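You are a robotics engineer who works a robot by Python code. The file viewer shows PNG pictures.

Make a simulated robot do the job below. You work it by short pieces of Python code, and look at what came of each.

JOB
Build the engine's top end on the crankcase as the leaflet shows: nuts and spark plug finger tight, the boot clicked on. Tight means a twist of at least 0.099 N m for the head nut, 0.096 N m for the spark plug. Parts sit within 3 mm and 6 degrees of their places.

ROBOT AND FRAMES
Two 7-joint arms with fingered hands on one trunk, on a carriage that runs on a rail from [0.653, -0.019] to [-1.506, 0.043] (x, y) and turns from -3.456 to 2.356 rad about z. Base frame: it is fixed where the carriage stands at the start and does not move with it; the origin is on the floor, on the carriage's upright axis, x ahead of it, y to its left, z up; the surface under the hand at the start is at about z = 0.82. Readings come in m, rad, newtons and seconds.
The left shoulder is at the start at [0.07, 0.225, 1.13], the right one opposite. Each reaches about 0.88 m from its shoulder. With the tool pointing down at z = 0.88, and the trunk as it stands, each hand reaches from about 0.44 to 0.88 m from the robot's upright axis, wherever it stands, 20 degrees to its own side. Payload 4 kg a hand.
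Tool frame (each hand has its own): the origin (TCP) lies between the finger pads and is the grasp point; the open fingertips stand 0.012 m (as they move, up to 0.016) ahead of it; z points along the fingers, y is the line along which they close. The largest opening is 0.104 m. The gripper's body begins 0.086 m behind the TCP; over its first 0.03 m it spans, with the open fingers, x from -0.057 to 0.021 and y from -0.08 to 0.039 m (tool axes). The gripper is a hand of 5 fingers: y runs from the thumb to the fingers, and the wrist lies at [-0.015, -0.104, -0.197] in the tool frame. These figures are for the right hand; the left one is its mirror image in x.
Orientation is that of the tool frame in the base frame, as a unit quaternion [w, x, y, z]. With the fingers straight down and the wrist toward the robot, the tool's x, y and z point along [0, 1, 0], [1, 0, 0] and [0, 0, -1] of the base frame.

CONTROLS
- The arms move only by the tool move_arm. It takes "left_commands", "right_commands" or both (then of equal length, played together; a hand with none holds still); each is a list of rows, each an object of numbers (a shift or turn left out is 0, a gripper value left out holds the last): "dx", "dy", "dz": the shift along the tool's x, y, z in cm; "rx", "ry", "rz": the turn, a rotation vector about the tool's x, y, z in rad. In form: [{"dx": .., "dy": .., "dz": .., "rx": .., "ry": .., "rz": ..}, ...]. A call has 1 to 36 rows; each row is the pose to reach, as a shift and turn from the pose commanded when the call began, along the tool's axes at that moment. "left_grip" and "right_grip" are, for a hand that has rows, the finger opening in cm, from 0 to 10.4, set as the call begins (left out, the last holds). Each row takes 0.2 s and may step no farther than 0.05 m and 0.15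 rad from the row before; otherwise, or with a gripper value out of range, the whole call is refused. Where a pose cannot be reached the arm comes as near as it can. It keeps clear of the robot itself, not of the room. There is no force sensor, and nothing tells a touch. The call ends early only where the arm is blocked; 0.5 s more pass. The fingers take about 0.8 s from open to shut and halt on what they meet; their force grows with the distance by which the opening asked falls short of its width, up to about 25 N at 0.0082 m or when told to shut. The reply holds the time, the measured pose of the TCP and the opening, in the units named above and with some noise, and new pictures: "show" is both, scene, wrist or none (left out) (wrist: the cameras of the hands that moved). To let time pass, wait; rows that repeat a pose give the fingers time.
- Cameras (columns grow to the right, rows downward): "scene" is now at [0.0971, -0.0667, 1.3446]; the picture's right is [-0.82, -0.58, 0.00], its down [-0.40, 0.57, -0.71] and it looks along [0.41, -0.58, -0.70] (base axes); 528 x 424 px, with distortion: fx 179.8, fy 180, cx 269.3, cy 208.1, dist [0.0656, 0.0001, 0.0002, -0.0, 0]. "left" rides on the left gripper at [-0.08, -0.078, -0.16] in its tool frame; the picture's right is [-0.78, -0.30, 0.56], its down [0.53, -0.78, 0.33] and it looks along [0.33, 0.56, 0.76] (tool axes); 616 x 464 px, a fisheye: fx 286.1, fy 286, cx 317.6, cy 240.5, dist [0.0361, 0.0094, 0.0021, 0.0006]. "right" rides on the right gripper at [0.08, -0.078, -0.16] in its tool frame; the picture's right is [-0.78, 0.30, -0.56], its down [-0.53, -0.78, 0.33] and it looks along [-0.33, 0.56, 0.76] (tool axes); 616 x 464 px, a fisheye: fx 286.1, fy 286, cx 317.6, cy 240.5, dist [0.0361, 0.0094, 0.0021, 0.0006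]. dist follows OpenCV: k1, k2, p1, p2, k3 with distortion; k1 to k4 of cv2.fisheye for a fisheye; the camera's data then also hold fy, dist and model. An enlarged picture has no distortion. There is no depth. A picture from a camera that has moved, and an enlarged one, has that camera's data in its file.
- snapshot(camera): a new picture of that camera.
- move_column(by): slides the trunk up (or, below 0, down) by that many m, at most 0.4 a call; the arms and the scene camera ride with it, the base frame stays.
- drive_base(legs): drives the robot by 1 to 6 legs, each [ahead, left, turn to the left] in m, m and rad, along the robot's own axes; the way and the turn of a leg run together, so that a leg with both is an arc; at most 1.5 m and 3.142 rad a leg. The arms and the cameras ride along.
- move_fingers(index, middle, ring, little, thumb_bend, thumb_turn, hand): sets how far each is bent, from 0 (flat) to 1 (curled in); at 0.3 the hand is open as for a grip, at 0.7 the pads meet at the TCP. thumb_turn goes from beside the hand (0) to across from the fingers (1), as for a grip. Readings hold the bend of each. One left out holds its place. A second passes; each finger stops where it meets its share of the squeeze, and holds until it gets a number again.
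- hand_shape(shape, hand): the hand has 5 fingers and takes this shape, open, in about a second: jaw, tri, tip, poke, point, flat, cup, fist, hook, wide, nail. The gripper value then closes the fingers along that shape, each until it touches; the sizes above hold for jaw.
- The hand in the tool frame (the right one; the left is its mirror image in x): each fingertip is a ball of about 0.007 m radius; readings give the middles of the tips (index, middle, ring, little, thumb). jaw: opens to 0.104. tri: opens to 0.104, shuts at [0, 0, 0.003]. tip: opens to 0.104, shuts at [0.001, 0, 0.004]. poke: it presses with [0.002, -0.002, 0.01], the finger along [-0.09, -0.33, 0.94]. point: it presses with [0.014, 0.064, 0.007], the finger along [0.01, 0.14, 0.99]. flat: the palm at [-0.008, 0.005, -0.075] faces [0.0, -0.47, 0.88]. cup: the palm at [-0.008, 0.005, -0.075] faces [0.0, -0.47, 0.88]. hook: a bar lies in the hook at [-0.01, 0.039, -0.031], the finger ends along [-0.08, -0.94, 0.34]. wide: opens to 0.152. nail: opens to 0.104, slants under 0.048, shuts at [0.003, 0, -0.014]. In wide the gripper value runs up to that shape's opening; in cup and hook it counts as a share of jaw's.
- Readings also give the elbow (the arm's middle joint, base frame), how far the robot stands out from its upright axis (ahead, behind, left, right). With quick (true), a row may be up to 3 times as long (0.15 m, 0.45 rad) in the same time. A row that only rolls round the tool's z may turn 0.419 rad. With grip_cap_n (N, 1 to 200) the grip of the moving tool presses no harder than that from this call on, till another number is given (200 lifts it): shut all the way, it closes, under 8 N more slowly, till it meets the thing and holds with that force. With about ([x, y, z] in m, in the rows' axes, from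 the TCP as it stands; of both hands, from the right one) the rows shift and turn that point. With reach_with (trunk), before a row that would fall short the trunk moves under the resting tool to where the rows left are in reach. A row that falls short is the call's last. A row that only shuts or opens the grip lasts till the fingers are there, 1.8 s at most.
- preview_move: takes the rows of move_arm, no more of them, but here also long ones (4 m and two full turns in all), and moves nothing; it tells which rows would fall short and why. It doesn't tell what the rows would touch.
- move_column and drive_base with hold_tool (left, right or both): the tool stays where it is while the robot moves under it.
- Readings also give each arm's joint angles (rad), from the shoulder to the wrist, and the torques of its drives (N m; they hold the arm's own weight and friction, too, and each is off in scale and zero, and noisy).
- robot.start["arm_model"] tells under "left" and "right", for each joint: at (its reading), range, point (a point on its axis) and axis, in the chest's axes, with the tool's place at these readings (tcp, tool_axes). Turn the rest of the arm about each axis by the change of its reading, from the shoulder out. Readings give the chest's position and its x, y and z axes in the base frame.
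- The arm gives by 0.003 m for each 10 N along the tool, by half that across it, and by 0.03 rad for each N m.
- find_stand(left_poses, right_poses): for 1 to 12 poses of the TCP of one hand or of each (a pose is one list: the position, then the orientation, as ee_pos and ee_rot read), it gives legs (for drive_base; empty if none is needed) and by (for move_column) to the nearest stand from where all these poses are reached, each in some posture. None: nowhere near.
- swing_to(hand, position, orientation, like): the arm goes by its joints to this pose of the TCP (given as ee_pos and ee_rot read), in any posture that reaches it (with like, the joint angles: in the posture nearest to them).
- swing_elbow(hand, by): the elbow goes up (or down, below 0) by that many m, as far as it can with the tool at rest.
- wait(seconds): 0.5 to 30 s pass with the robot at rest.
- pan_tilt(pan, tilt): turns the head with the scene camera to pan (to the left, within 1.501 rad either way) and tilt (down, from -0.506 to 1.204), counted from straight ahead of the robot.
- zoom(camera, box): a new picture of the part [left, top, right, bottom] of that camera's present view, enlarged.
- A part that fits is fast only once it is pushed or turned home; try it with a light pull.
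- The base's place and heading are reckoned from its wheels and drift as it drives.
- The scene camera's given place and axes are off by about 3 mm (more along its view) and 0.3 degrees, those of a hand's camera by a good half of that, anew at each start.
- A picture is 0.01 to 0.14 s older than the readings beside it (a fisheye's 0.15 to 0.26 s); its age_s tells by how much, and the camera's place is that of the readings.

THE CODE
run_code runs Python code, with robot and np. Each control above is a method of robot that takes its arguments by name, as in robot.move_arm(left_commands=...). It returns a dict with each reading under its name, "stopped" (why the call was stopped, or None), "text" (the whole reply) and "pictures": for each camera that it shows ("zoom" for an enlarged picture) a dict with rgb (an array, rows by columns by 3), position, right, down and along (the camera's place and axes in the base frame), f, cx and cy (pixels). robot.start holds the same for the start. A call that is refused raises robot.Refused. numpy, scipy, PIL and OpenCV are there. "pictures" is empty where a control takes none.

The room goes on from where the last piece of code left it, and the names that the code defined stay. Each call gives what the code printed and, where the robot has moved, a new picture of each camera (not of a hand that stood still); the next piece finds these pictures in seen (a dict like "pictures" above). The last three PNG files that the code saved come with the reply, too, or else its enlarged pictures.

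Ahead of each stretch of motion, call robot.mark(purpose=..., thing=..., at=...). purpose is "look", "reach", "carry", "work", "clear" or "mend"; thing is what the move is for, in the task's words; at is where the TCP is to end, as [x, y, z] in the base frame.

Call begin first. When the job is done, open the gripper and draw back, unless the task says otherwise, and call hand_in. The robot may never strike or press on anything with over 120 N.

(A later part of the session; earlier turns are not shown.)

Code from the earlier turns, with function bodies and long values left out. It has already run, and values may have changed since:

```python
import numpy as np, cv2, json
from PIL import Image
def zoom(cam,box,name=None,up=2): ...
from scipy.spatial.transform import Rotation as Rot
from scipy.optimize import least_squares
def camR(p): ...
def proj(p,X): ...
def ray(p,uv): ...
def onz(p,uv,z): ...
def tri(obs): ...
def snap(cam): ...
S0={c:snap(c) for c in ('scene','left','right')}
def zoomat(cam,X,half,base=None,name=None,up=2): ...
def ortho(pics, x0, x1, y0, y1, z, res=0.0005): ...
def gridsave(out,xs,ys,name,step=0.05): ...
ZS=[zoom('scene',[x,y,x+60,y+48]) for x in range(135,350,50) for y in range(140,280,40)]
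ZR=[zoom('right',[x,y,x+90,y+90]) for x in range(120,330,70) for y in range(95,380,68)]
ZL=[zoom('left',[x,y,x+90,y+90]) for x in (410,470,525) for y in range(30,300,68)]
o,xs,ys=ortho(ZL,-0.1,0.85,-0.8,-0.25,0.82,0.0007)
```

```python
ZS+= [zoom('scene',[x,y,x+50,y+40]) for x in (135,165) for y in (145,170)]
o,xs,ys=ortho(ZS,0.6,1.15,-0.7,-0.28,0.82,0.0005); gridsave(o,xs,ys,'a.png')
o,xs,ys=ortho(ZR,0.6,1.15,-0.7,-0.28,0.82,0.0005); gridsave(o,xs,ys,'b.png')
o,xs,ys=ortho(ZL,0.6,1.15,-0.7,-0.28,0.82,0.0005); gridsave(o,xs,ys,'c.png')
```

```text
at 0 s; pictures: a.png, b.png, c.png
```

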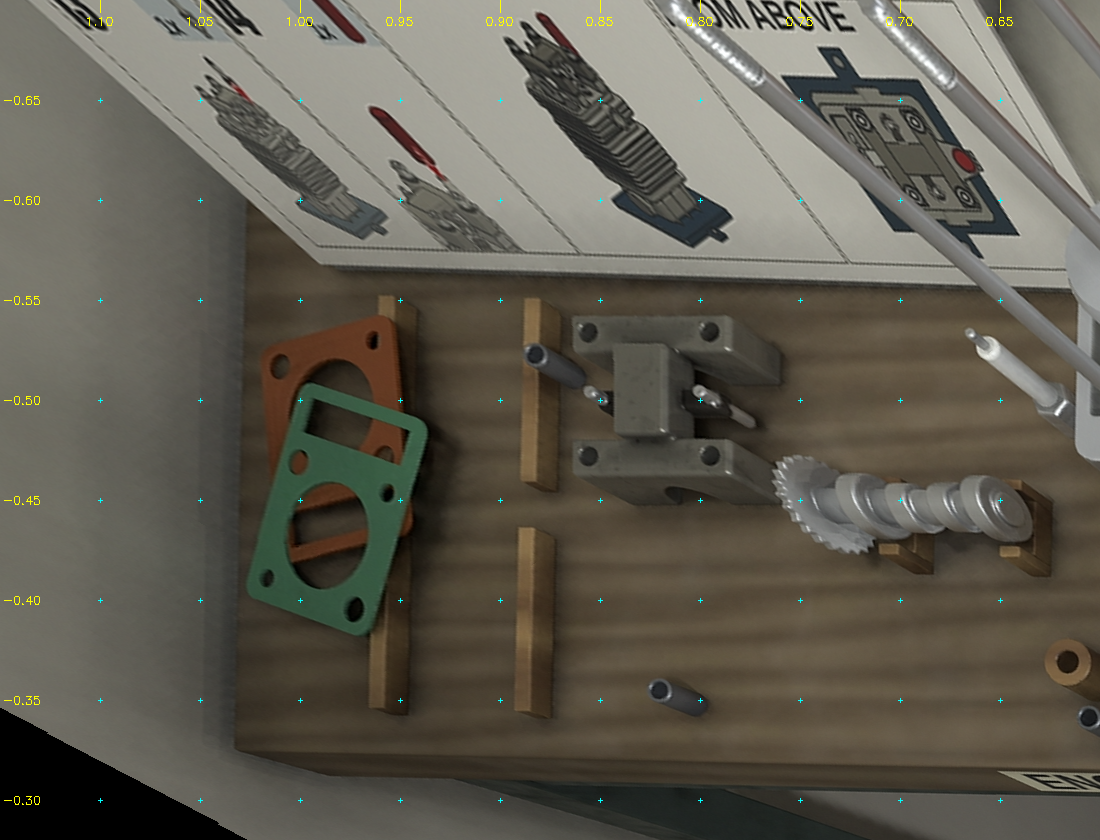

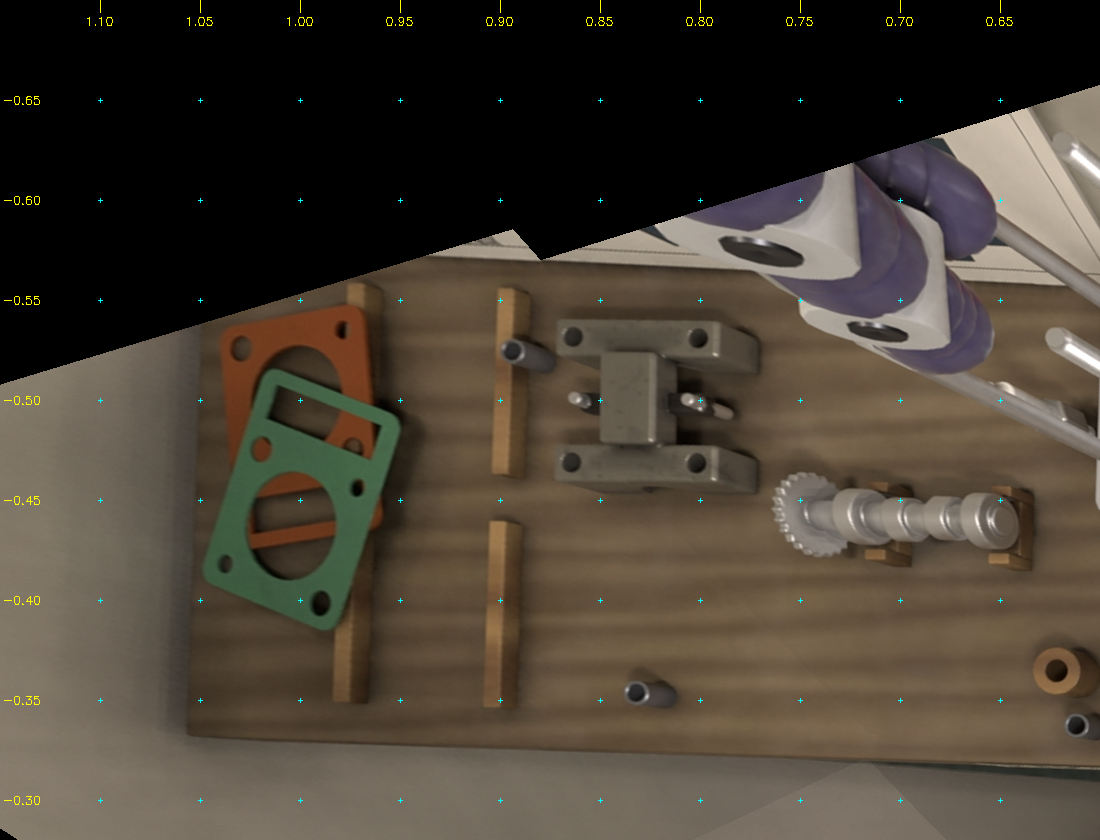

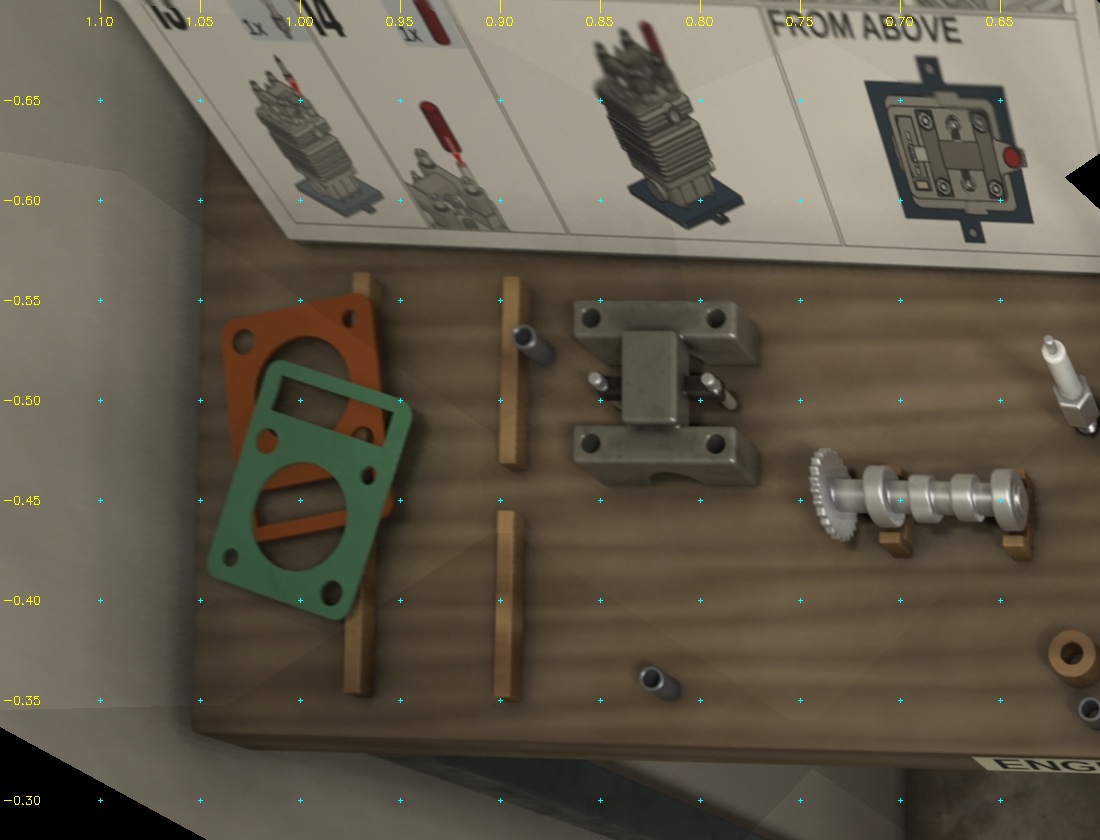

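```python
sc,L,R=S0['scene'],S0['left'],S0['right']
print('socket',tri([(sc,(13,361)),(L,(314.5,275)),(R,(131.5,96))]))
print('wall/floor',onz(L,(400,288),0),onz(L,(495,200),0),onz(R,(235,222),0),onz(R,(200,195),0),onz(sc,(222,238),0),onz(sc,(100,330),0))
print('leaflet top left',tri([(sc,(199,100)),(R,(445,154))]))
print('leaflet top right',tri([(sc,(263,118)),(R,(445,154))]))
def sheet(items,name,cols=3,size=400):
    ims=[cv2.resize(i,(size,int(size*i.shape[0]/i.shape[1])),interpolation=cv2.INTER_CUBIC) for i in items]
    h=max(i.shape[0] for i in ims); rows=(len(ims)+cols-1)//cols
    o=np.zeros((h*rows,size*cols,3),np.uint8)
    for k,i in enumerate(ims): o[(k//cols)*h:(k//cols)*h+i.shape[0],(k%cols)*size:(k%cols+1)*size]=i
    Image.fromarray(o).save(name)
A=zoom('scene',[222,145,272,225],'a.png'); B=zoom('right',[250,205,350,305],'b.png'); C=zoom('scene',[225,150,275,190],'c.png')
```

```text
socket (array([1.0992, 0.4334, 0.2642]), [8.11, 4.89, 10.79])
wall/floor [0.9149 0.1297 0.    ] [ 1.0386 -0.519   0.    ] [ 1.0025 -0.3834  0.    ] [ 1.022  -0.1372  0.    ] [ 1.011  -0.6187  0.    ] [1.115  0.2642 0.    ]
leaflet top left (array([ 1.0334, -0.7478,  1.0654]), [2.81, 2.81])
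leaflet top right (array([ 0.3095, -0.3382,  1.2926]), [59.53, 59.53])
at 0 s; pictures: a.png, b.png, c.png
```

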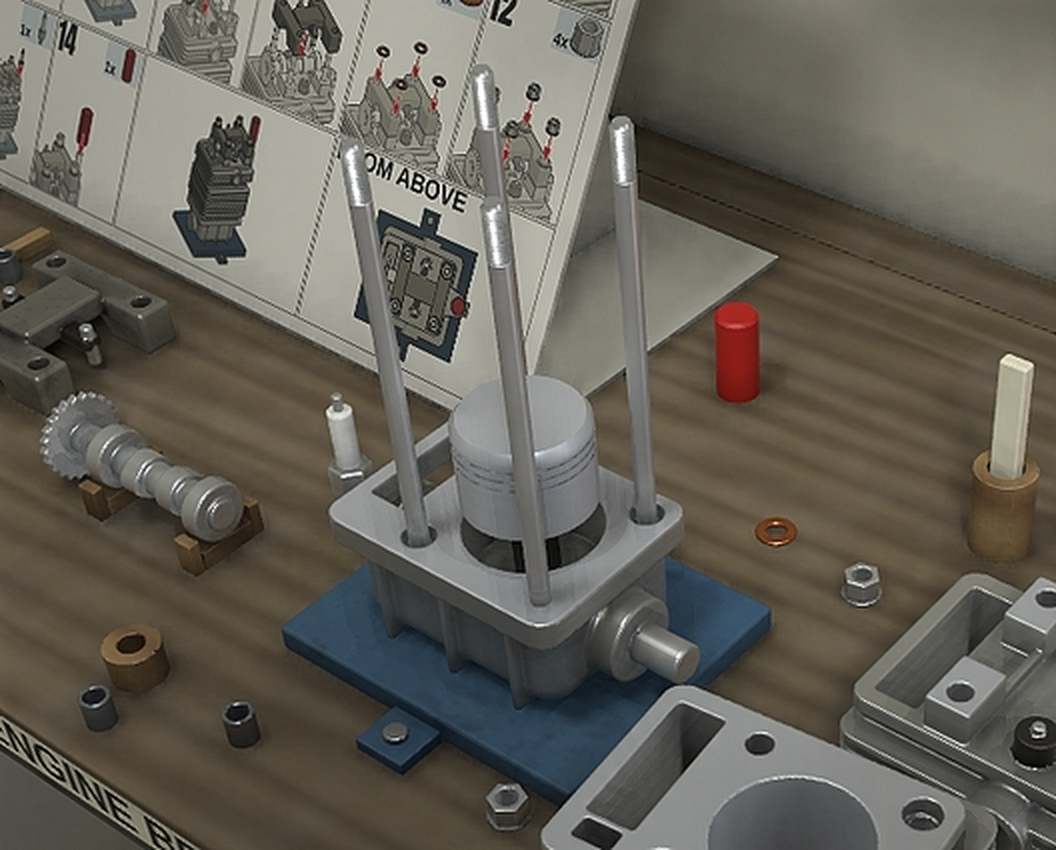

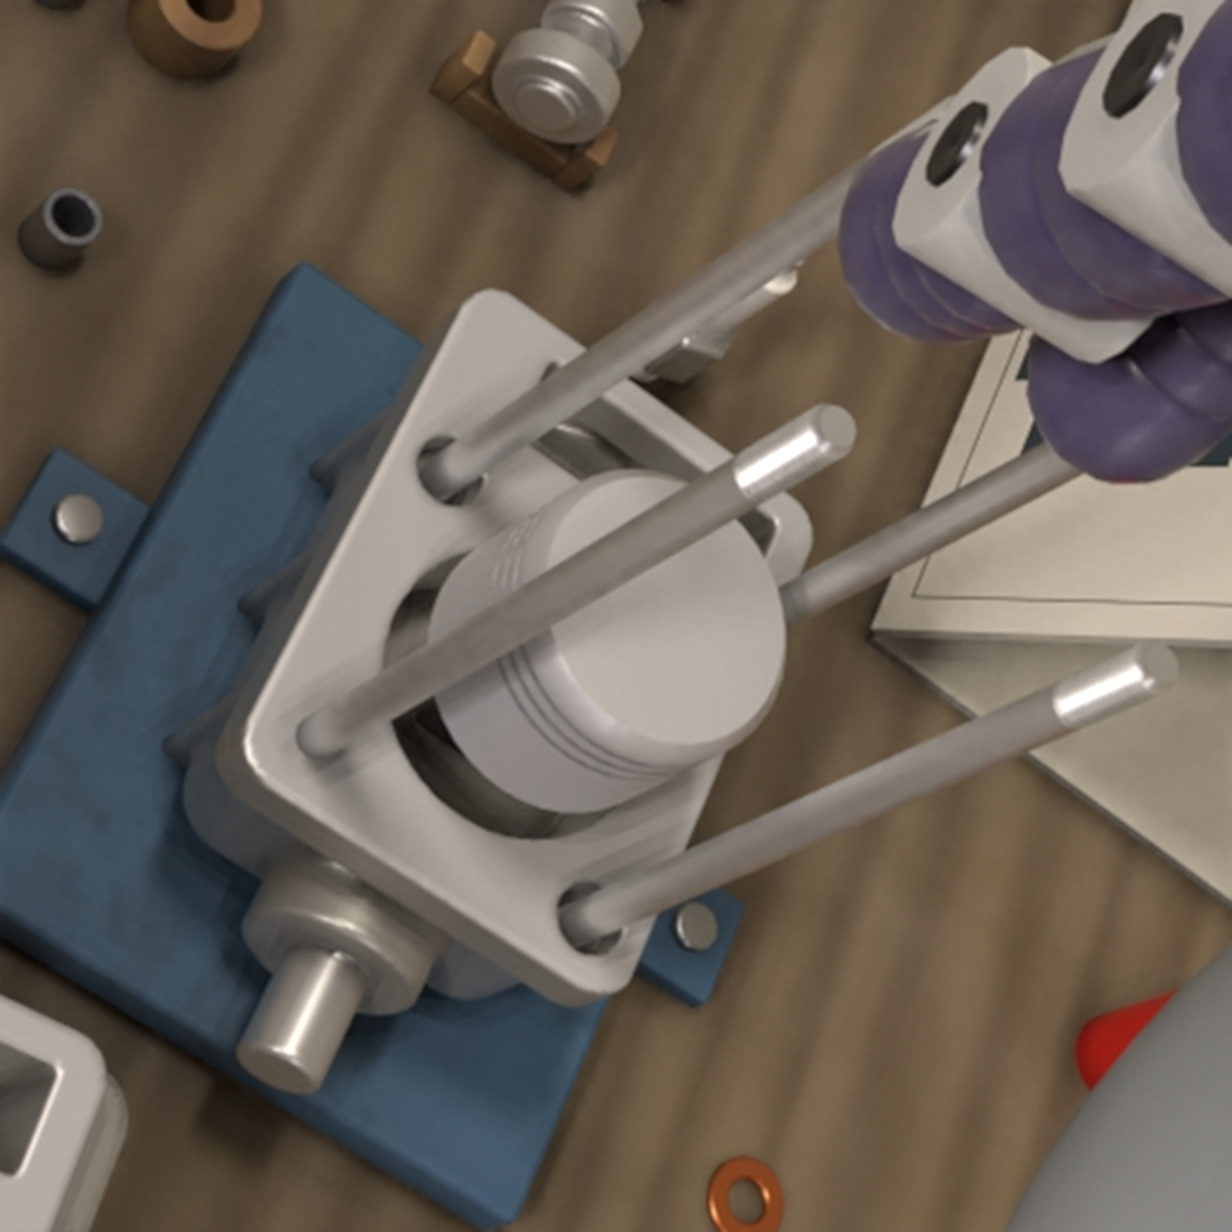

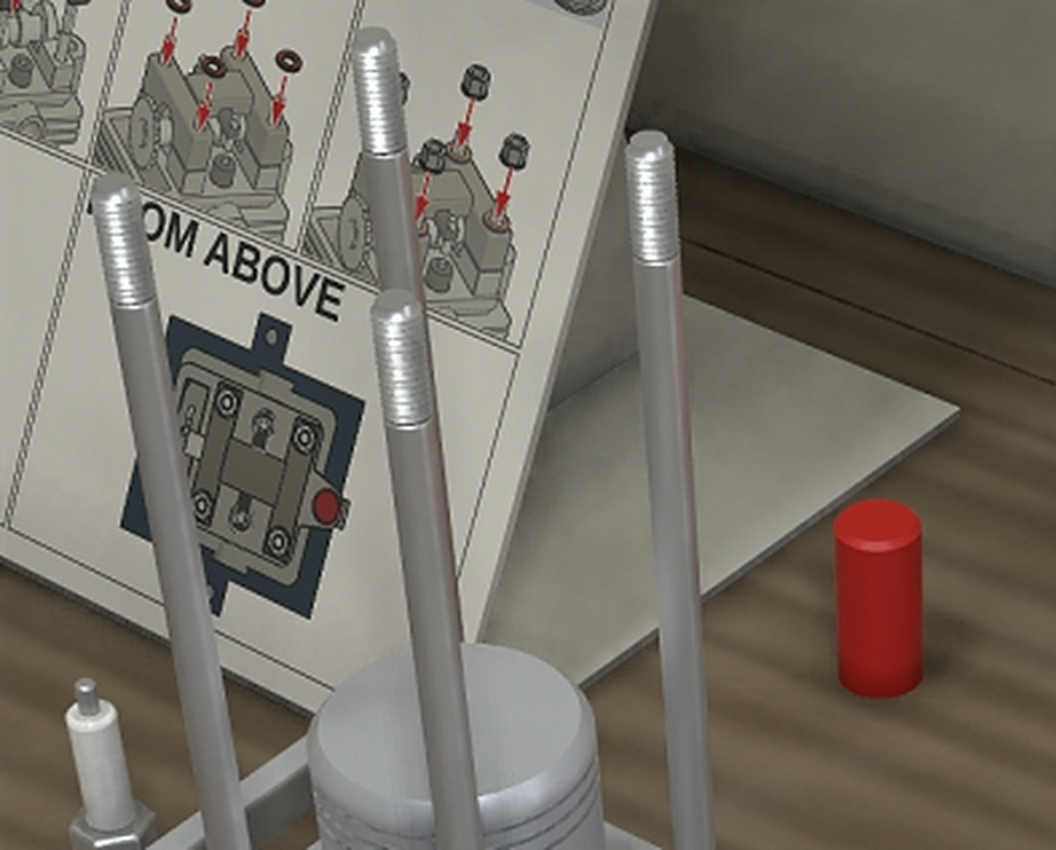

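```python
def h(u,v,up=2): return ((u+.5)/up-.5,(v+.5)/up-.5)
print('stud FR top',tri([(A,h(494,204)),(B,h(835,428))]))
print('stud BR top',tri([(A,h(621,122)),(B,h(1157,667))]))
print('stud FL foot',tri([(A,h(418,536)),(B,h(454,469))]))
print('stud BR foot',tri([(A,h(647,514)),(B,h(592,918))]))
print('stud FR foot',tri([(A,h(540,598)),(B,h(323,734))]))
print('piston top',tri([(A,h(520,413)),(B,h(668,607))]))
print('screw',tri([(A,h(394,731)),(B,h(79,517))]))
print('washer',tri([(A,h(776,530)),(B,h(745,1196))]))
print('dowel',tri([(A,h(239,710)),(B,h(73,215))]))
AM=robot.start['arm_model']
def fk(hand,q,full=False):
    m=AM[hand]; Rm=np.eye(3); t=np.zeros(3); pts=[]; axs=[]
    for i in range(7):
        a=np.array(m['axis'][i]); a=a/np.linalg.norm(a); p=np.array(m['point'][i])
        pts.append(Rm@p+t); axs.append(Rm@a)
        Ri=Rot.from_rotvec(a*(q[i]-m['at'][i])).as_matrix()
        t=t+Rm@(p-Ri@p); Rm=Rm@Ri
    P=Rm@np.array(m['tcp'])+t; T=Rm@np.array(m['tool_axes']).T
    return (P,T,np.array(pts),np.array(axs)) if full else (P,T)
for hd in('left','right'):
    P,T,pts,axs=fk(hd,np.zeros(7),True); print(hd,P,'\n',T,'\n',np.c_[pts,axs])
```

```text
stud FR top (array([ 0.4596, -0.4361,  1.0386]), [1.88, 1.88])
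stud BR top (array([ 0.4577, -0.4963,  1.0389]), [1.14, 1.14])
stud FL foot (array([ 0.5216, -0.4388,  0.875 ]), [2.47, 2.47])
stud BR foot (array([ 0.4574, -0.4966,  0.8768]), [2.04, 2.04])
stud FR foot (array([ 0.4598, -0.4363,  0.8778]), [2.44, 2.44])
piston top (array([ 0.4887, -0.4669,  0.9289]), [2.03, 2.03])
screw (array([ 0.4998, -0.3919,  0.8226]), [2.62, 2.62])
washer (array([ 0.4524, -0.5745,  0.817 ]), [2.19, 2.19])
dowel (array([ 0.5507, -0.3625,  0.8289]), [3.18, 3.18])
left [ 0.0349  0.2101 -0.8803] 
 [[ 0.0001  0.7987 -0.6017]
 [ 1.      0.      0.0001]
 [ 0.0001 -0.6017 -0.7987]] 
 [[ 0.07    0.155   0.      0.     -1.      0.    ]
 [ 0.07    0.225   0.      1.      0.      0.    ]
 [ 0.0701  0.225  -0.102  -0.0001 -0.0001  1.    ]
 [ 0.0901  0.225  -0.34   -0.0001 -1.     -0.0001]
 [ 0.0701  0.2249 -0.4424 -0.0001 -0.0001  1.    ]
 [ 0.0702  0.225  -0.6599 -0.     -1.     -0.0001]
 [ 0.0702  0.2251 -0.7149 -0.0002 -0.0001  1.    ]]
right [ 0.0347 -0.2101 -0.8805] 
 [[ 0.0002  0.7987 -0.6018]
 [ 1.     -0.0002  0.0001]
 [-0.     -0.6018 -0.7987]] 
 [[ 0.07   -0.155   0.      0.     -1.      0.    ]
 [ 0.07   -0.225   0.     -1.      0.     -0.    ]
 [ 0.07   -0.225  -0.102   0.      0.0001 -1.    ]
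 [ 0.09   -0.2249 -0.34   -0.0001 -1.     -0.    ]
 [ 0.07   -0.225  -0.4425  0.0001  0.     -1.    ]
 [ 0.07   -0.2251 -0.6601 -0.0002 -1.      0.    ]
 [ 0.07   -0.2251 -0.715   0.     -0.     -1.    ]]
at 0 s; pictures: none, as the robot has not moved
```

```python
p=zoom('scene',[230,0,380,135],'a.png')
p=zoom('scene',[360,100,528,330],'b.png')
R0=np.array([[0,1,0],[1,0,0],[0,0,-1.]]).T
def Rz(d): return Rot.from_euler('z',d,degrees=True).as_matrix()
def Rx(d): return Rot.from_euler('x',d,degrees=True).as_matrix()
def Ry(d): return Rot.from_euler('y',d,degrees=True).as_matrix()
def down(yaw): return Rz(yaw)@R0
def quat(Rm):
    x,y,z,w=Rot.from_matrix(Rm).as_quat(); return [float(w),float(x),float(y),float(z)]
def qR(q): return Rot.from_quat([q[1],q[2],q[3],q[0]]).as_matrix()
def pose7(P,Rm): return [float(a) for a in P]+quat(Rm)
r=robot.find_stand(left_poses=[pose7([0.99,-0.45,0.83],down(-90)),pose7([0.55,-0.36,0.83],down(-150)),pose7([0.52,-0.44,1.06],down(-150))],right_poses=[pose7([0.3,-0.52,0.85],down(-90)),pose7([0.46,-0.5,1.06],down(-30))])
print(r)
```

```text
{'stopped': None, 'text': 'legs: [[0.428, -0.0123, 0.0], [0.0, 0.0, -1.047]]\nby: 0.0', 'legs': [[0.428, -0.0123, 0.0], [0.0, 0.0, -1.047]], 'by': 0.0, 'pictures': {}}
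at 0 s; pictures: scene, a.png, b.png
```

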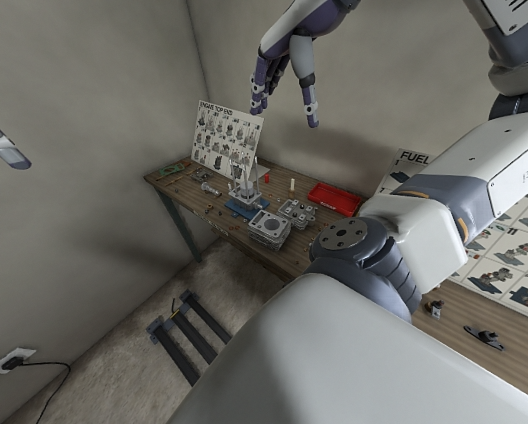

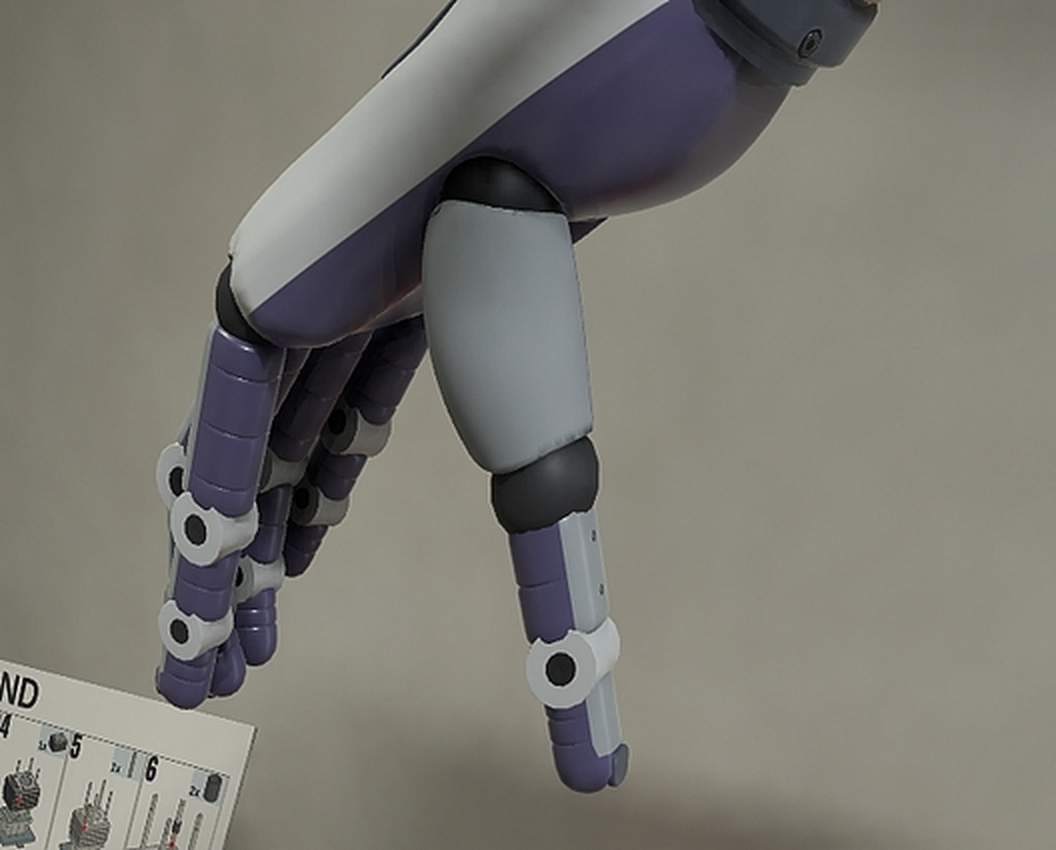

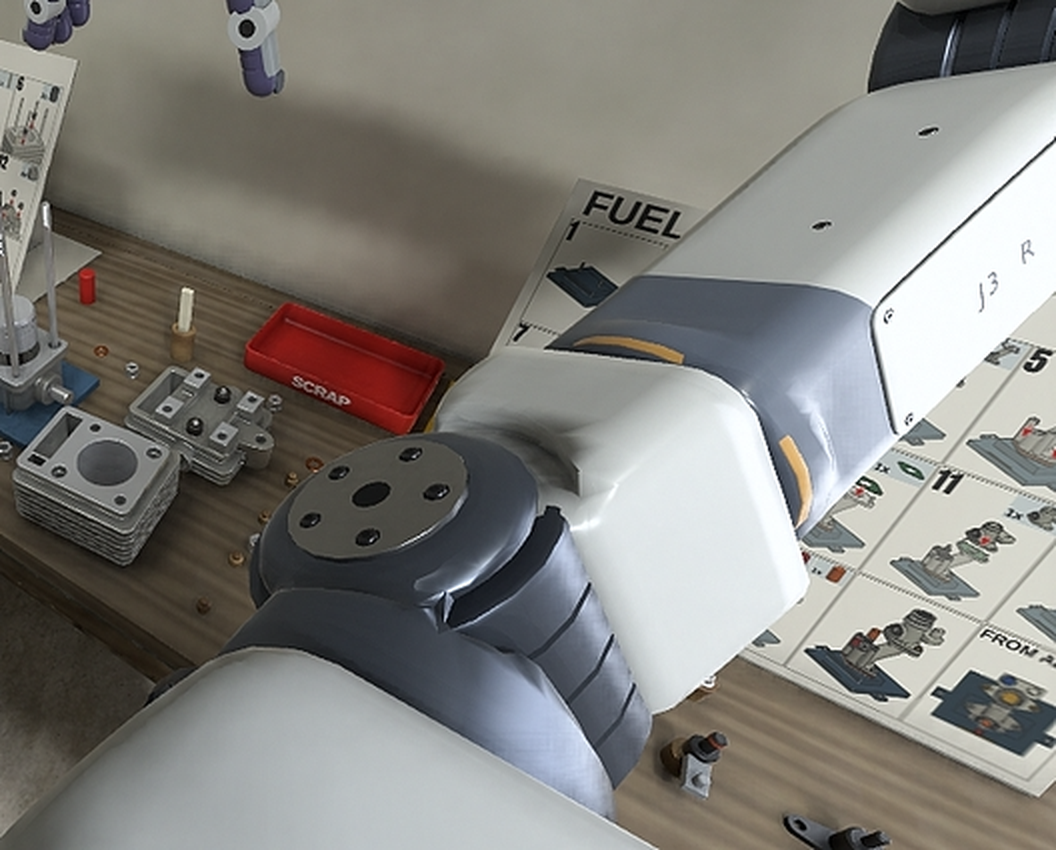

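```python
def planeview(pics,O,ex,ey,a0,a1,b0,b1,res):
    # columns along ex from a0..a1, rows along ey from b0..b1
    A_=np.arange(a0,a1,res); B_=np.arange(b0,b1,res); X,Y=np.meshgrid(A_,B_)
    P=np.array(O)+X[...,None]*np.array(ex)+Y[...,None]*np.array(ey)
    out=np.zeros(X.shape+(3,),np.uint8); best=np.full(X.shape,1e9)
    for p in pics:
        uv=proj(p,P).astype(np.float32); H,W=p['rgb'].shape[:2]
        d=np.maximum(abs(uv[...,0]/W-.5),abs(uv[...,1]/H-.5))
        ok=(d<.497)&(d<best)&(((P-p['position'])@np.array(p['along']))>0)
        im=cv2.remap(p['rgb'],uv[...,0],uv[...,1],cv2.INTER_CUBIC); out[ok]=im[ok]; best[ok]=d[ok]
    return out,A_,B_
def gridp(out,A_,B_,step=0.01,lab=2,col=(0,255,255)):
    o=out.copy(); res=A_[1]-A_[0]
    ga=np.arange(np.ceil(A_[0]/step),A_[-1]/step).astype(int); gb=np.arange(np.ceil(B_[0]/step),B_[-1]/step).astype(int)
    for i in ga:
        c=int(round((i*step-A_[0])/res))
        if i%lab==0: cv2.putText(o,'%g'%round(i*step*1000,1),(c-10,12),0,.38,(255,255,0),1)
        for j in gb:
            r=int(round((j*step-B_[0])/res)); cv2.drawMarker(o,(c,r),col,0,4,1)
    for j in gb:
        r=int(round((j*step-B_[0])/res))
        if j%lab==0: cv2.putText(o,'%g'%round(j*step*1000,1),(1,r+4),0,.38,(255,255,0),1)
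    return o
def save(o,n='a.png'): Image.fromarray(o).save(n)
T=qR(robot.start['right_ee_rot']); P=np.array(robot.start['right_ee_pos'])
ps=[zoom('scene',[230,0,380,135]),zoom('scene',[300,0,528,160])]
o,A_,B_=planeview(ps,P+T[:,0]*0.003,T[:,1],T[:,2],-0.25,0.1,-0.22,0.03,0.0003)
save(gridp(o,A_,B_),'a.png')
RNG=np.array(AM['left']['range'])
def ik(hand,P,Rm,q0,w=None,it=200):
    def res(q):
        p,t=fk(hand,q); e=np.r_[(p-P)*10,Rot.from_matrix(t@Rm.T).as_rotvec()]
        return np.r_[e,0.01*(q-q0)]
    s=least_squares(res,np.clip(q0,RNG[:,0]+1e-3,RNG[:,1]-1e-3),bounds=(RNG[:,0],RNG[:,1]),max_nfev=it)
    return s.x,np.linalg.norm(s.fun[:6])
WR={'right':np.array([-0.015,-0.104,-0.197]),'left':np.array([0.015,-0.104,-0.197])}
FL=np.array([0,0.6018,0.7987])
def aik(hand,P,Rm,sw):
    # analytic IK in chest frame; sw = elbow swivel (0 = elbow down, + = outward/up), degrees
    s=1 if hand=='left' else -1
    S=np.array([0.07,0.225*s,0]); W=P+Rm@WR[hand]; d=W-S; D=np.linalg.norm(d)
    l1=np.hypot(.34,.02); l2=np.hypot(.32,.02)
    if D>l1+l2-1e-4 or D<.1: return []
    ang=np.pi-np.arccos((l1*l1+l2*l2-D*D)/(2*l1*l2)); q4=ang+np.arctan(.02/.34)+np.arctan(.02/.32)
    n=d/D; dn=np.array([0,0,-1.]); e1=dn-n*(dn@n); e1/=np.linalg.norm(e1); e2=np.cross(n,e1)*s
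    a=(l1*l1-l2*l2+D*D)/(2*D); hh=np.sqrt(max(l1*l1-a*a,0))
    ed=e1*np.cos(np.radians(sw))+e2*np.sin(np.radians(sw)); E=S+n*a+ed*hh
    E0=np.array([.02,0,-.34]); W0=E0+Rot.from_rotvec([0,-q4,0]).apply([-.02,0,-.32])
    def fr(u,v):
        u=u/np.linalg.norm(u); v=v-u*(u@v); v/=np.linalg.norm(v); return np.c_[u,v,np.cross(u,v)]
    R3=fr(d,E-S)@fr(W0,E0).T
    T0=fk(hand,np.zeros(7))[1] if hand not in aik.T0 else aik.T0[hand]; aik.T0[hand]=T0
    a1,a2,a3=Rot.from_matrix(R3).as_euler('YXZ'); out=[]
    R4=R3@Rot.from_rotvec([0,-q4,0]).as_matrix(); Rw=R4.T@Rm@T0.T
    b1,b2,b3=Rot.from_matrix(Rw).as_euler('ZYZ'); wr=lambda x:(x+np.pi)%(2*np.pi)-np.pi
    for (c1,c2,c3) in((a1,a2,a3),(a1+np.pi,np.pi-a2,a3+np.pi)):
        for (d1,d2,d3) in((b1,b2,b3),(b1+np.pi,-b2,b3+np.pi)):
            q=wr(np.array([-c1,c2*s,c3*s,q4,d1*s,-d2,d3*s]))
            m=np.minimum(q-RNG[:,0],RNG[:,1]-q)
            out.append((q,m.min(),E,W))
    return out
aik.T0={}
for hd in('left','right'):
    P,T=fk(hd,AM[hd]['at'])
    best=min(((np.abs(q-AM[hd]['at']).max(),sw,q,E) for sw in range(-180,180,1) for q,m,E,W in aik(hd,P,T,sw)),key=lambda a:a[0]); print(best)
```

```text
(np.float64(0.006180612122773654), 88, array([ 1.9889,  0.0871, -1.2002,  1.4065,  1.2791, -1.8687,  1.2342]), array([0.3781, 0.236 , 0.1448]))
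(np.float64(0.00691283764717654), 73, array([ 0.8875,  2.1176,  0.0707,  2.1326,  2.1966, -1.5534,  0.5076]), array([-0.0554, -0.5147,  0.1278]))
at 0 s; pictures: a.png
```

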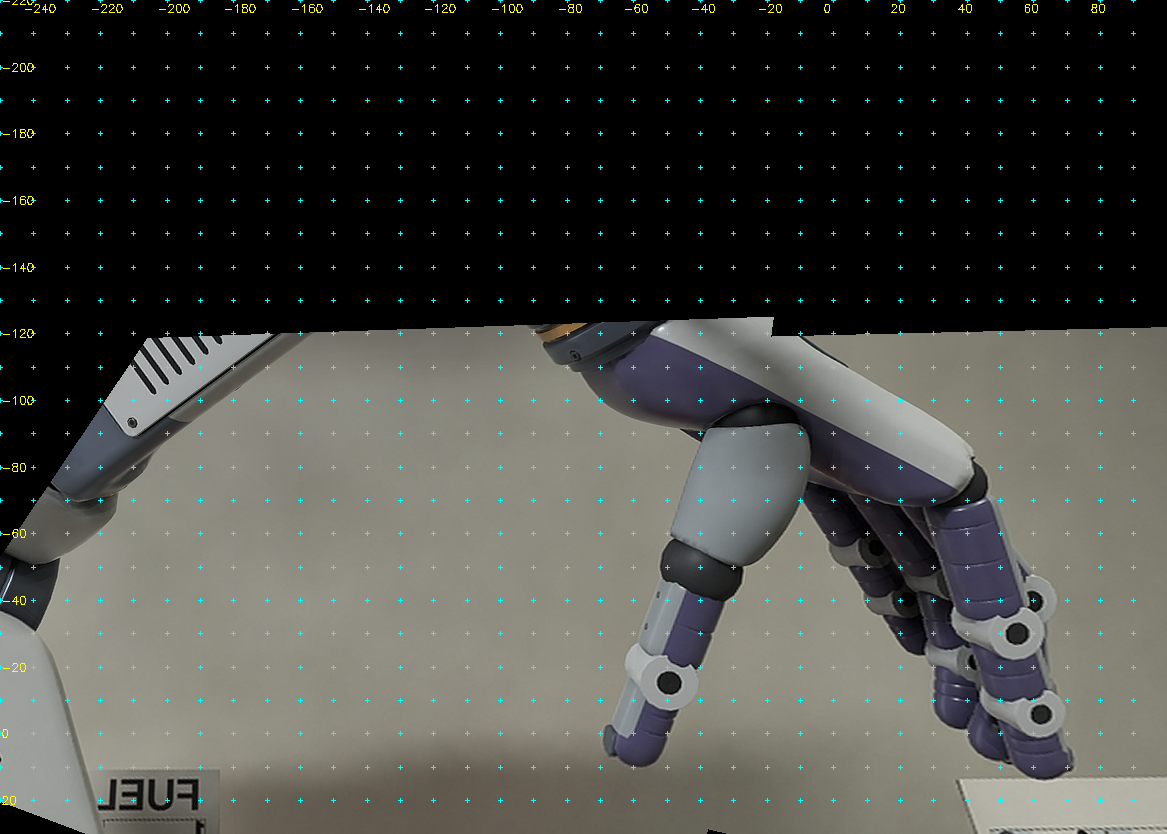

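```python
def rail(x): return np.array([x,-0.0287*x])
def feas(hand,P,Rm,bx,hd,col,sws=range(0,131,10)):
    C=np.r_[rail(bx),1.13+col]; Rc=Rz(hd); res=[]
    for sw in sws:
        sol=aik(hand,Rc.T@(np.array(P)-C),Rc.T@Rm,sw)
        if sol:
            q,m,E,W=max(sol,key=lambda a:a[1]); res.append((m,sw,q,Rc@E+C))
    return res
def tiltI(hand,deg):
    # lean the hand toward its little-finger side, so that 'up' leaves by the index side
    return Ry(deg if hand=='right' else -deg)
Rt=down(0)@tiltI('right',80); print(Rt)
tests={'dowel1 L':('left',[0.551,-0.362,0.825],down(-170)),'dowel2 L':('left',[0.6,-0.34,0.825],down(-170)),
'studFL L':('left',[0.522,-0.438,1.05],down(-170)),'studBR L':('left',[0.458,-0.497,1.0],down(-150)),
'gasket L':('left',[0.97,-0.44,0.83],down(-20)),'gasket2 L':('left',[0.97,-0.44,0.83],down(-110)),'rocker L':('left',[0.81,-0.5,0.84],down(-90)),
'top L':('left',[0.49,-0.467,1.02],down(-90)),
'cylpick R':('right',[0.32,-0.39,0.87],down(-90)@tiltI('right',70)),'cyltop R':('right',[0.49,-0.467,1.11],down(-90)@tiltI('right',70)),'cylset R':('right',[0.49,-0.467,0.93],down(-90)@tiltI('right',70)),
'head R':('right',[0.29,-0.52,0.85],down(-90)),'headtop R':('right',[0.49,-0.467,1.08],down(-90)),'nut R':('right',[0.443,-0.39,0.825],down(-30))}
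for bx,hd in((0.35,-91.6),(0.42,-91.6),(0.5,-91.6),(0.35,-75)):
  for col in(0,0.15,0.3):
    print(bx,hd,col,' '.join('%s:%.2f/%d'%((k,)+(max(f,key=lambda a:a[0])[:2] if f else (-9,0))) for k,v in tests.items() for f in [feas(*v,bx,hd,col)]))
```

```text
[[ 0.      1.      0.    ]
 [ 0.1736  0.      0.9848]
 [ 0.9848  0.     -0.1736]]
0.35 -91.6 0 dowel1 L:0.21/40 dowel2 L:0.20/40 studFL L:0.44/60 studBR L:0.47/60 gasket L:0.72/110 gasket2 L:0.85/110 rocker L:0.59/50 top L:0.18/80 cylpick R:0.18/0 cyltop R:0.33/30 cylset R:0.43/20 head R:0.49/90 headtop R:0.34/110 nut R:0.44/40
0.35 -91.6 0.15 dowel1 L:0.49/40 dowel2 L:0.48/50 studFL L:0.38/50 studBR L:0.48/40 gasket L:0.96/110 gasket2 L:1.11/120 rocker L:0.82/40 top L:0.16/50 cylpick R:0.61/20 cyltop R:0.40/10 cylset R:0.75/50 head R:0.71/80 headtop R:0.32/100 nut R:0.70/60
0.35 -91.6 0.3 dowel1 L:0.95/60 dowel2 L:0.95/70 studFL L:0.54/50 studBR L:0.70/30 gasket L:1.03/60 gasket2 L:0.34/0 rocker L:1.21/90 top L:0.39/0 cylpick R:1.00/80 cyltop R:0.67/30 cylset R:0.66/60 head R:0.76/70 headtop R:0.34/70 nut R:0.61/60
0.42 -91.6 0 dowel1 L:0.16/30 dowel2 L:0.12/30 studFL L:0.42/60 studBR L:0.49/60 gasket L:0.53/110 gasket2 L:0.79/110 rocker L:0.43/40 top L:0.26/90 cylpick R:0.20/0 cyltop R:0.22/10 cylset R:0.33/0 head R:0.40/70 headtop R:0.54/120 nut R:0.30/20
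0.42 -91.6 0.15 dowel1 L:0.45/20 dowel2 L:0.41/30 studFL L:0.36/50 studBR L:0.51/40 gasket L:0.78/100 gasket2 L:0.97/120 rocker L:0.67/20 top L:0.24/80 cylpick R:0.62/30 cyltop R:0.29/0 cylset R:0.65/20 head R:0.63/20 headtop R:0.50/110 nut R:0.57/20
0.42 -91.6 0.3 dowel1 L:0.92/50 dowel2 L:0.88/50 studFL L:0.52/40 studBR L:0.73/30 gasket L:1.02/100 gasket2 L:0.88/30 rocker L:1.12/70 top L:0.45/10 cylpick R:1.10/90 cyltop R:0.57/20 cylset R:0.84/70 head R:0.93/80 headtop R:0.48/90 nut R:0.80/60
0.5 -91.6 0 dowel1 L:0.18/20 dowel2 L:0.09/20 studFL L:0.46/60 studBR L:0.58/70 gasket L:0.37/100 gasket2 L:0.57/50 rocker L:0.31/30 top L:0.40/110 cylpick R:0.28/0 cyltop R:0.15/0 cylset R:0.26/0 head R:0.36/50 headtop R:0.47/110 nut R:0.20/20
0.5 -91.6 0.15 dowel1 L:0.47/10 dowel2 L:0.39/10 studFL L:0.40/50 studBR L:0.60/50 gasket L:0.63/110 gasket2 L:0.82/50 rocker L:0.56/20 top L:0.38/100 cylpick R:0.69/40 cyltop R:0.22/0 cylset R:0.60/20 head R:0.59/20 headtop R:0.36/100 nut R:0.48/10
0.5 -91.6 0.3 dowel1 L:0.93/50 dowel2 L:0.86/40 studFL L:0.55/40 studBR L:0.81/60 gasket L:0.84/90 gasket2 L:1.19/120 rocker L:1.00/60 top L:0.56/90 cylpick R:1.17/100 cyltop R:0.52/10 cylset R:1.01/80 head R:1.02/70 headtop R:0.48/90 nut R:0.95/60
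0.35 -75 0 dowel1 L:0.41/50 dowel2 L:0.39/50 studFL L:0.68/80 studBR L:0.72/80 gasket L:0.74/100 gasket2 L:0.99/80 rocker L:0.77/60 top L:0.41/90 cylpick R:0.04/0 cyltop R:0.10/0 cylset R:0.22/0 head R:0.25/70 headtop R:0.60/130 nut R:0.22/10
0.35 -75 0.15 dowel1 L:0.67/50 dowel2 L:0.65/50 studFL L:0.62/70 studBR L:0.74/60 gasket L:0.93/100 gasket2 L:0.95/60 rocker L:1.00/50 top L:0.39/70 cylpick R:0.50/30 cyltop R:0.18/0 cylset R:0.56/10 head R:0.49/10 headtop R:0.53/120 nut R:0.50/10
0.35 -75 0.3 dowel1 L:1.02/80 dowel2 L:1.11/80 studFL L:0.77/60 studBR L:0.86/80 gasket L:0.79/40 gasket2 L:-9.00/0 rocker L:0.99/70 top L:0.60/30 cylpick R:1.10/100 cyltop R:0.48/10 cylset R:0.93/70 head R:0.92/50 headtop R:0.49/110 nut R:0.88/70
at 0 s; pictures: none, as the robot has not moved
```

```python
for i in range(4):
    r=robot.snapshot(camera='right'); p=r['pictures']['right']; print(p['position'],p['along'],p['right'],[k for k in r.keys()])
for i in range(2):
    p=zoom('right',[250,205,350,305]); print({a:b for a,b in p.items() if a!='rgb'})
for i in range(2):
    p=snap('scene'); print(p['position'],p['along'])
print(r['text'])
import inspect
print([a for a in dir(robot) if not a.startswith('_')])
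r=robot.preview_move(left_commands=[{'dx':0,'dy':0,'dz':5}]); print(r)
```

```text
[ 0.197  -0.2776  1.3998] [ 0.556  -0.334  -0.7611] [ 0.2951 -0.7767  0.5564] ['stopped', 'text', 'taken', 'pictures']
[ 0.197  -0.2776  1.3998] [ 0.556  -0.334  -0.7611] [ 0.2951 -0.7767  0.5564] ['stopped', 'text', 'taken', 'pictures']
[ 0.197  -0.2776  1.3998] [ 0.556  -0.334  -0.7611] [ 0.2951 -0.7767  0.5564] ['stopped', 'text', 'taken', 'pictures']
[ 0.197  -0.2776  1.3998] [ 0.556  -0.334  -0.7611] [ 0.2951 -0.7767  0.5564] ['stopped', 'text', 'taken', 'pictures']
{'position': array([ 0.197 , -0.2776,  1.3998]), 'right': array([ 0.2951, -0.7767,  0.5564]), 'down': array([-0.777 , -0.534 , -0.3333]), 'along': array([ 0.556 , -0.334 , -0.7611]), 'f': 1712.7, 'cx': 418.0, 'cy': 217.2, 'age_s': 0.217}
{'position': array([ 0.197 , -0.2776,  1.3998]), 'right': array([ 0.2951, -0.7767,  0.5564]), 'down': array([-0.777 , -0.534 , -0.3333]), 'along': array([ 0.556 , -0.334 , -0.7611]), 'f': 1712.7, 'cx': 418.0, 'cy': 217.2, 'age_s': 0.217}
[ 0.0971 -0.0667  1.3446] [ 0.4103 -0.5819 -0.7022]
[ 0.0971 -0.0667  1.3446] [ 0.4103 -0.5819 -0.7022]
taken
['Refused', 'start']
{'stopped': None, 'text': 'every row is in reach\nleft fingertips at the last pose, as now bent (base frame): [[0.583, -0.069, 1.167], [0.584, -0.052, 1.166], [0.585, -0.035, 1.17], [0.582, -0.02, 1.189], [0.466, -0.063, 1.169]]', 'every row is in reach': '', 'left fingertips at the last pose, as now bent (base frame)': [[0.583, -0.069, 1.167], [0.584, -0.052, 1.166], [0.585, -0.035, 1.17], [0.582, -0.02, 1.189], [0.466, -0.063, 1.169]], 'pictures': {}}
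at 0 s; pictures: scene, 081_zoom.png, 082_zoom.png
```

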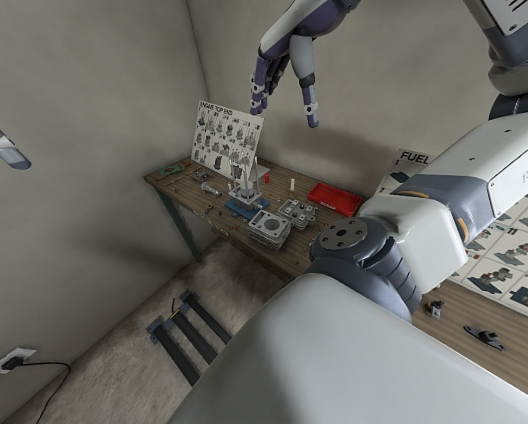

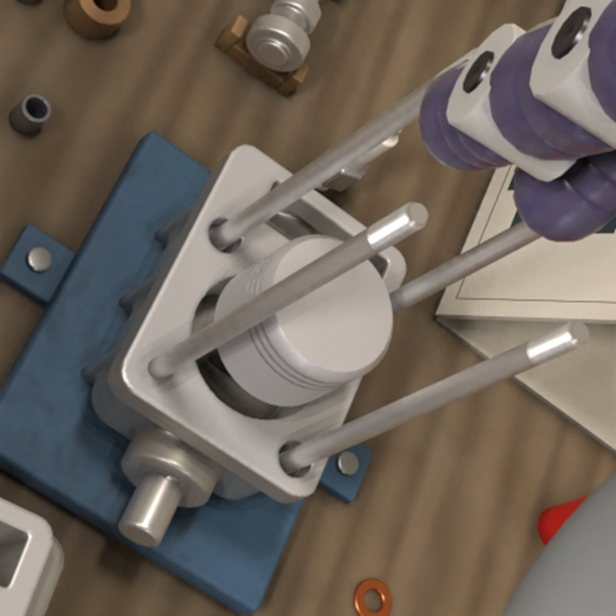

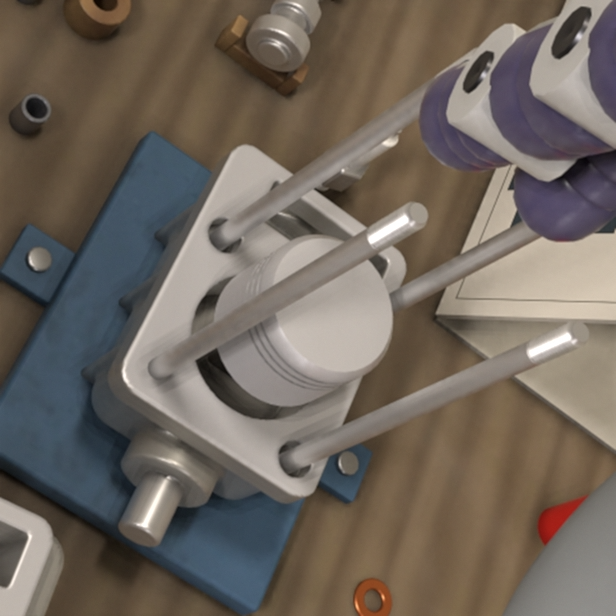

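```python
robot.mark(purpose='reach',thing='engine bench, first dowel',at=[0.34,-0.54,1.42])
r=robot.move_column(by=0.2); print(r['stopped'],r['chest position'])
r=robot.drive_base(legs=[[0.41,-0.0118,0.0],[0,0,-1.5995]]); print(r['text'])
r=robot.pan_tilt(pan=0.2,tilt=1.0); print(r['text']); ST=r
```

```text
None [0.0005, -0.0005, 1.3289]
t: 9.4
left_ee_pos: [0.3161, -0.5331, 1.4205]
left_ee_rot: [-0.001, 1.0, -0.02, 0.0]
left_finger_gap: 0.1035
left_shape: jaw
left_bend: [0.3, 0.3, 0.3, 0.3, 0.3, 0.97]
left_fingertips: [[-0.0062, 0.0574, 0.0036], [0.0108, 0.0584, 0.0042], [0.0284, 0.0596, 0.0001], [0.0434, 0.0572, -0.0186], [0.0003, -0.0591, 0.0018]]
left_joint angles: [1.988, 0.086, -1.197, 1.405, 1.278, -1.873, 1.234]
left_joint torques: [13.22, 3.23, 6.11, -0.94, -0.43, 0.31, 0.0]
left_elbow: [0.62, -0.3995, 1.4731]
right_ee_pos: [0.0295, -0.2721, 1.4381]
right_ee_rot: [0.001, 1.0, -0.02, 0.0]
right_finger_gap: 0.1036
right_shape: jaw
right_bend: [0.3, 0.3, 0.3, 0.3, 0.3, 0.97]
right_fingertips: [[0.0058, 0.0583, 0.0029], [-0.0113, 0.0584, 0.0038], [-0.0281, 0.0585, -0.0002], [-0.0431, 0.0572, -0.0188], [-0.0001, -0.059, 0.0022]]
right_joint angles: [0.887, 2.112, 0.075, 2.131, 2.194, -1.559, 0.51]
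right_joint torques: [-1.21, 9.0, 2.79, -4.18, -0.2, 0.55, 0.04]
right_elbow: [-0.1147, 0.0622, 1.4563]
trunk travel left (down, up): [-0.825, 0.115]
robot x, y, heading: [0.4018, -0.0138, -1.613]
stands out: [0.6, 0.228, 0.475, 2.128]
chest position: [0.3992, -0.0125, 1.3297]
chest axes: [[-0.0403, -0.9992, 0.0002], [0.9992, -0.0403, 0.0003], [-0.0003, 0.0002, 1.0]]
head pan, tilt: [-0.956, 0.778]
t: 11.2
left_ee_pos: [0.3157, -0.5332, 1.4203]
left_ee_rot: [-0.001, 1.0, -0.019, -0.001]
left_finger_gap: 0.1035
left_shape: jaw
left_bend: [0.3, 0.3, 0.3, 0.3, 0.3, 0.97]
left_fingertips: [[-0.0062, 0.0574, 0.0036], [0.0108, 0.0584, 0.0042], [0.0284, 0.0596, 0.0001], [0.0434, 0.0572, -0.0186], [0.0003, -0.0591, 0.0018]]
left_joint angles: [1.988, 0.086, -1.196, 1.405, 1.278, -1.873, 1.234]
left_joint torques: [13.77, 2.11, 5.71, -1.33, -0.43, 0.29, -0.08]
left_elbow: [0.6206, -0.399, 1.4745]
right_ee_pos: [0.03, -0.2726, 1.4382]
right_ee_rot: [0.0, 1.0, -0.02, 0.0]
right_finger_gap: 0.1036
right_shape: jaw
right_bend: [0.3, 0.3, 0.3, 0.3, 0.3, 0.97]
right_fingertips: [[0.0058, 0.0583, 0.0029], [-0.0113, 0.0584, 0.0038], [-0.0281, 0.0585, -0.0002], [-0.0431, 0.0572, -0.0188], [-0.0001, -0.059, 0.0022]]
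right_joint angles: [0.887, 2.114, 0.077, 2.131, 2.196, -1.56, 0.51]
right_joint torques: [-0.67, 8.38, 2.48, -4.03, -0.22, 0.63, 0.07]
right_elbow: [-0.1147, 0.0622, 1.4563]
trunk travel left (down, up): [-0.825, 0.115]
robot x, y, heading: [0.4018, -0.0138, -1.613]
stands out: [0.601, 0.228, 0.475, 2.128]
chest position: [0.3996, -0.0127, 1.3297]
chest axes: [[-0.0398, -0.9992, 0.0], [0.9992, -0.0398, 0.0], [0.0, 0.0, 1.0]]
head pan, tilt: [0.201, 1.002]
at 11 s; pictures: scene, right, left
```

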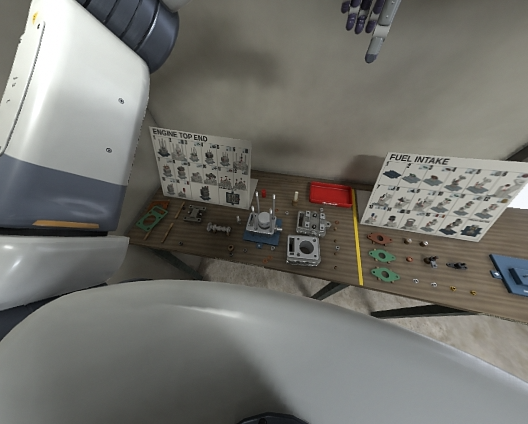

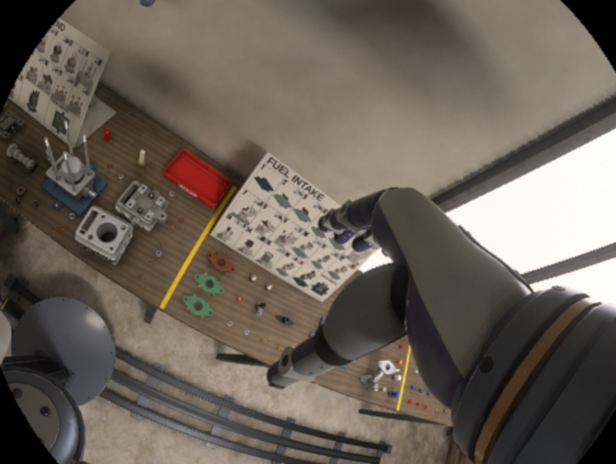

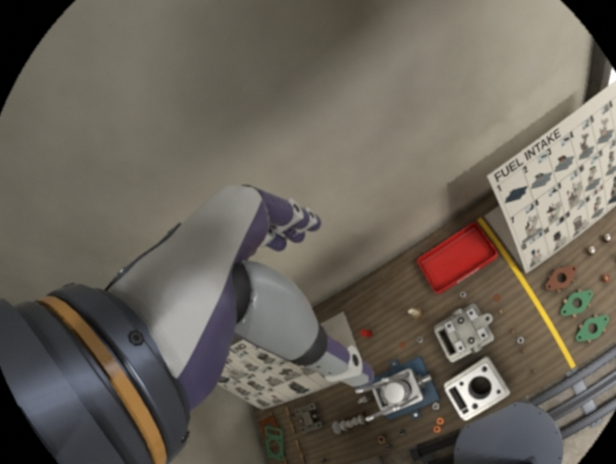

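```python
S1={c:snap(c) for c in ('scene','left','right')}
print({a:b for a,b in S1['scene'].items() if a!='rgb'})
zoom('scene',[148,126,208,174],'a.png'); zoom('scene',[198,132,256,180],'b.png'); zoom('scene',[196,165,256,212],'c.png')
```

```text
{'position': array([ 0.4088, -0.1302,  1.5273]), 'right': array([-0.987 , -0.1608,  0.    ]), 'down': array([-0.1354,  0.8314, -0.5389]), 'along': array([ 0.0867, -0.5319, -0.8424]), 'f': 179.8, 'cx': 269.3, 'cy': 208.1, 'fy': 180.0, 'dist': array([ 0.0656,  0.0001,  0.0002, -0.    ,  0.    ]), 'model': 'radial', 'age_s': 0.122}
at 11 s; pictures: a.png, b.png, c.png
```

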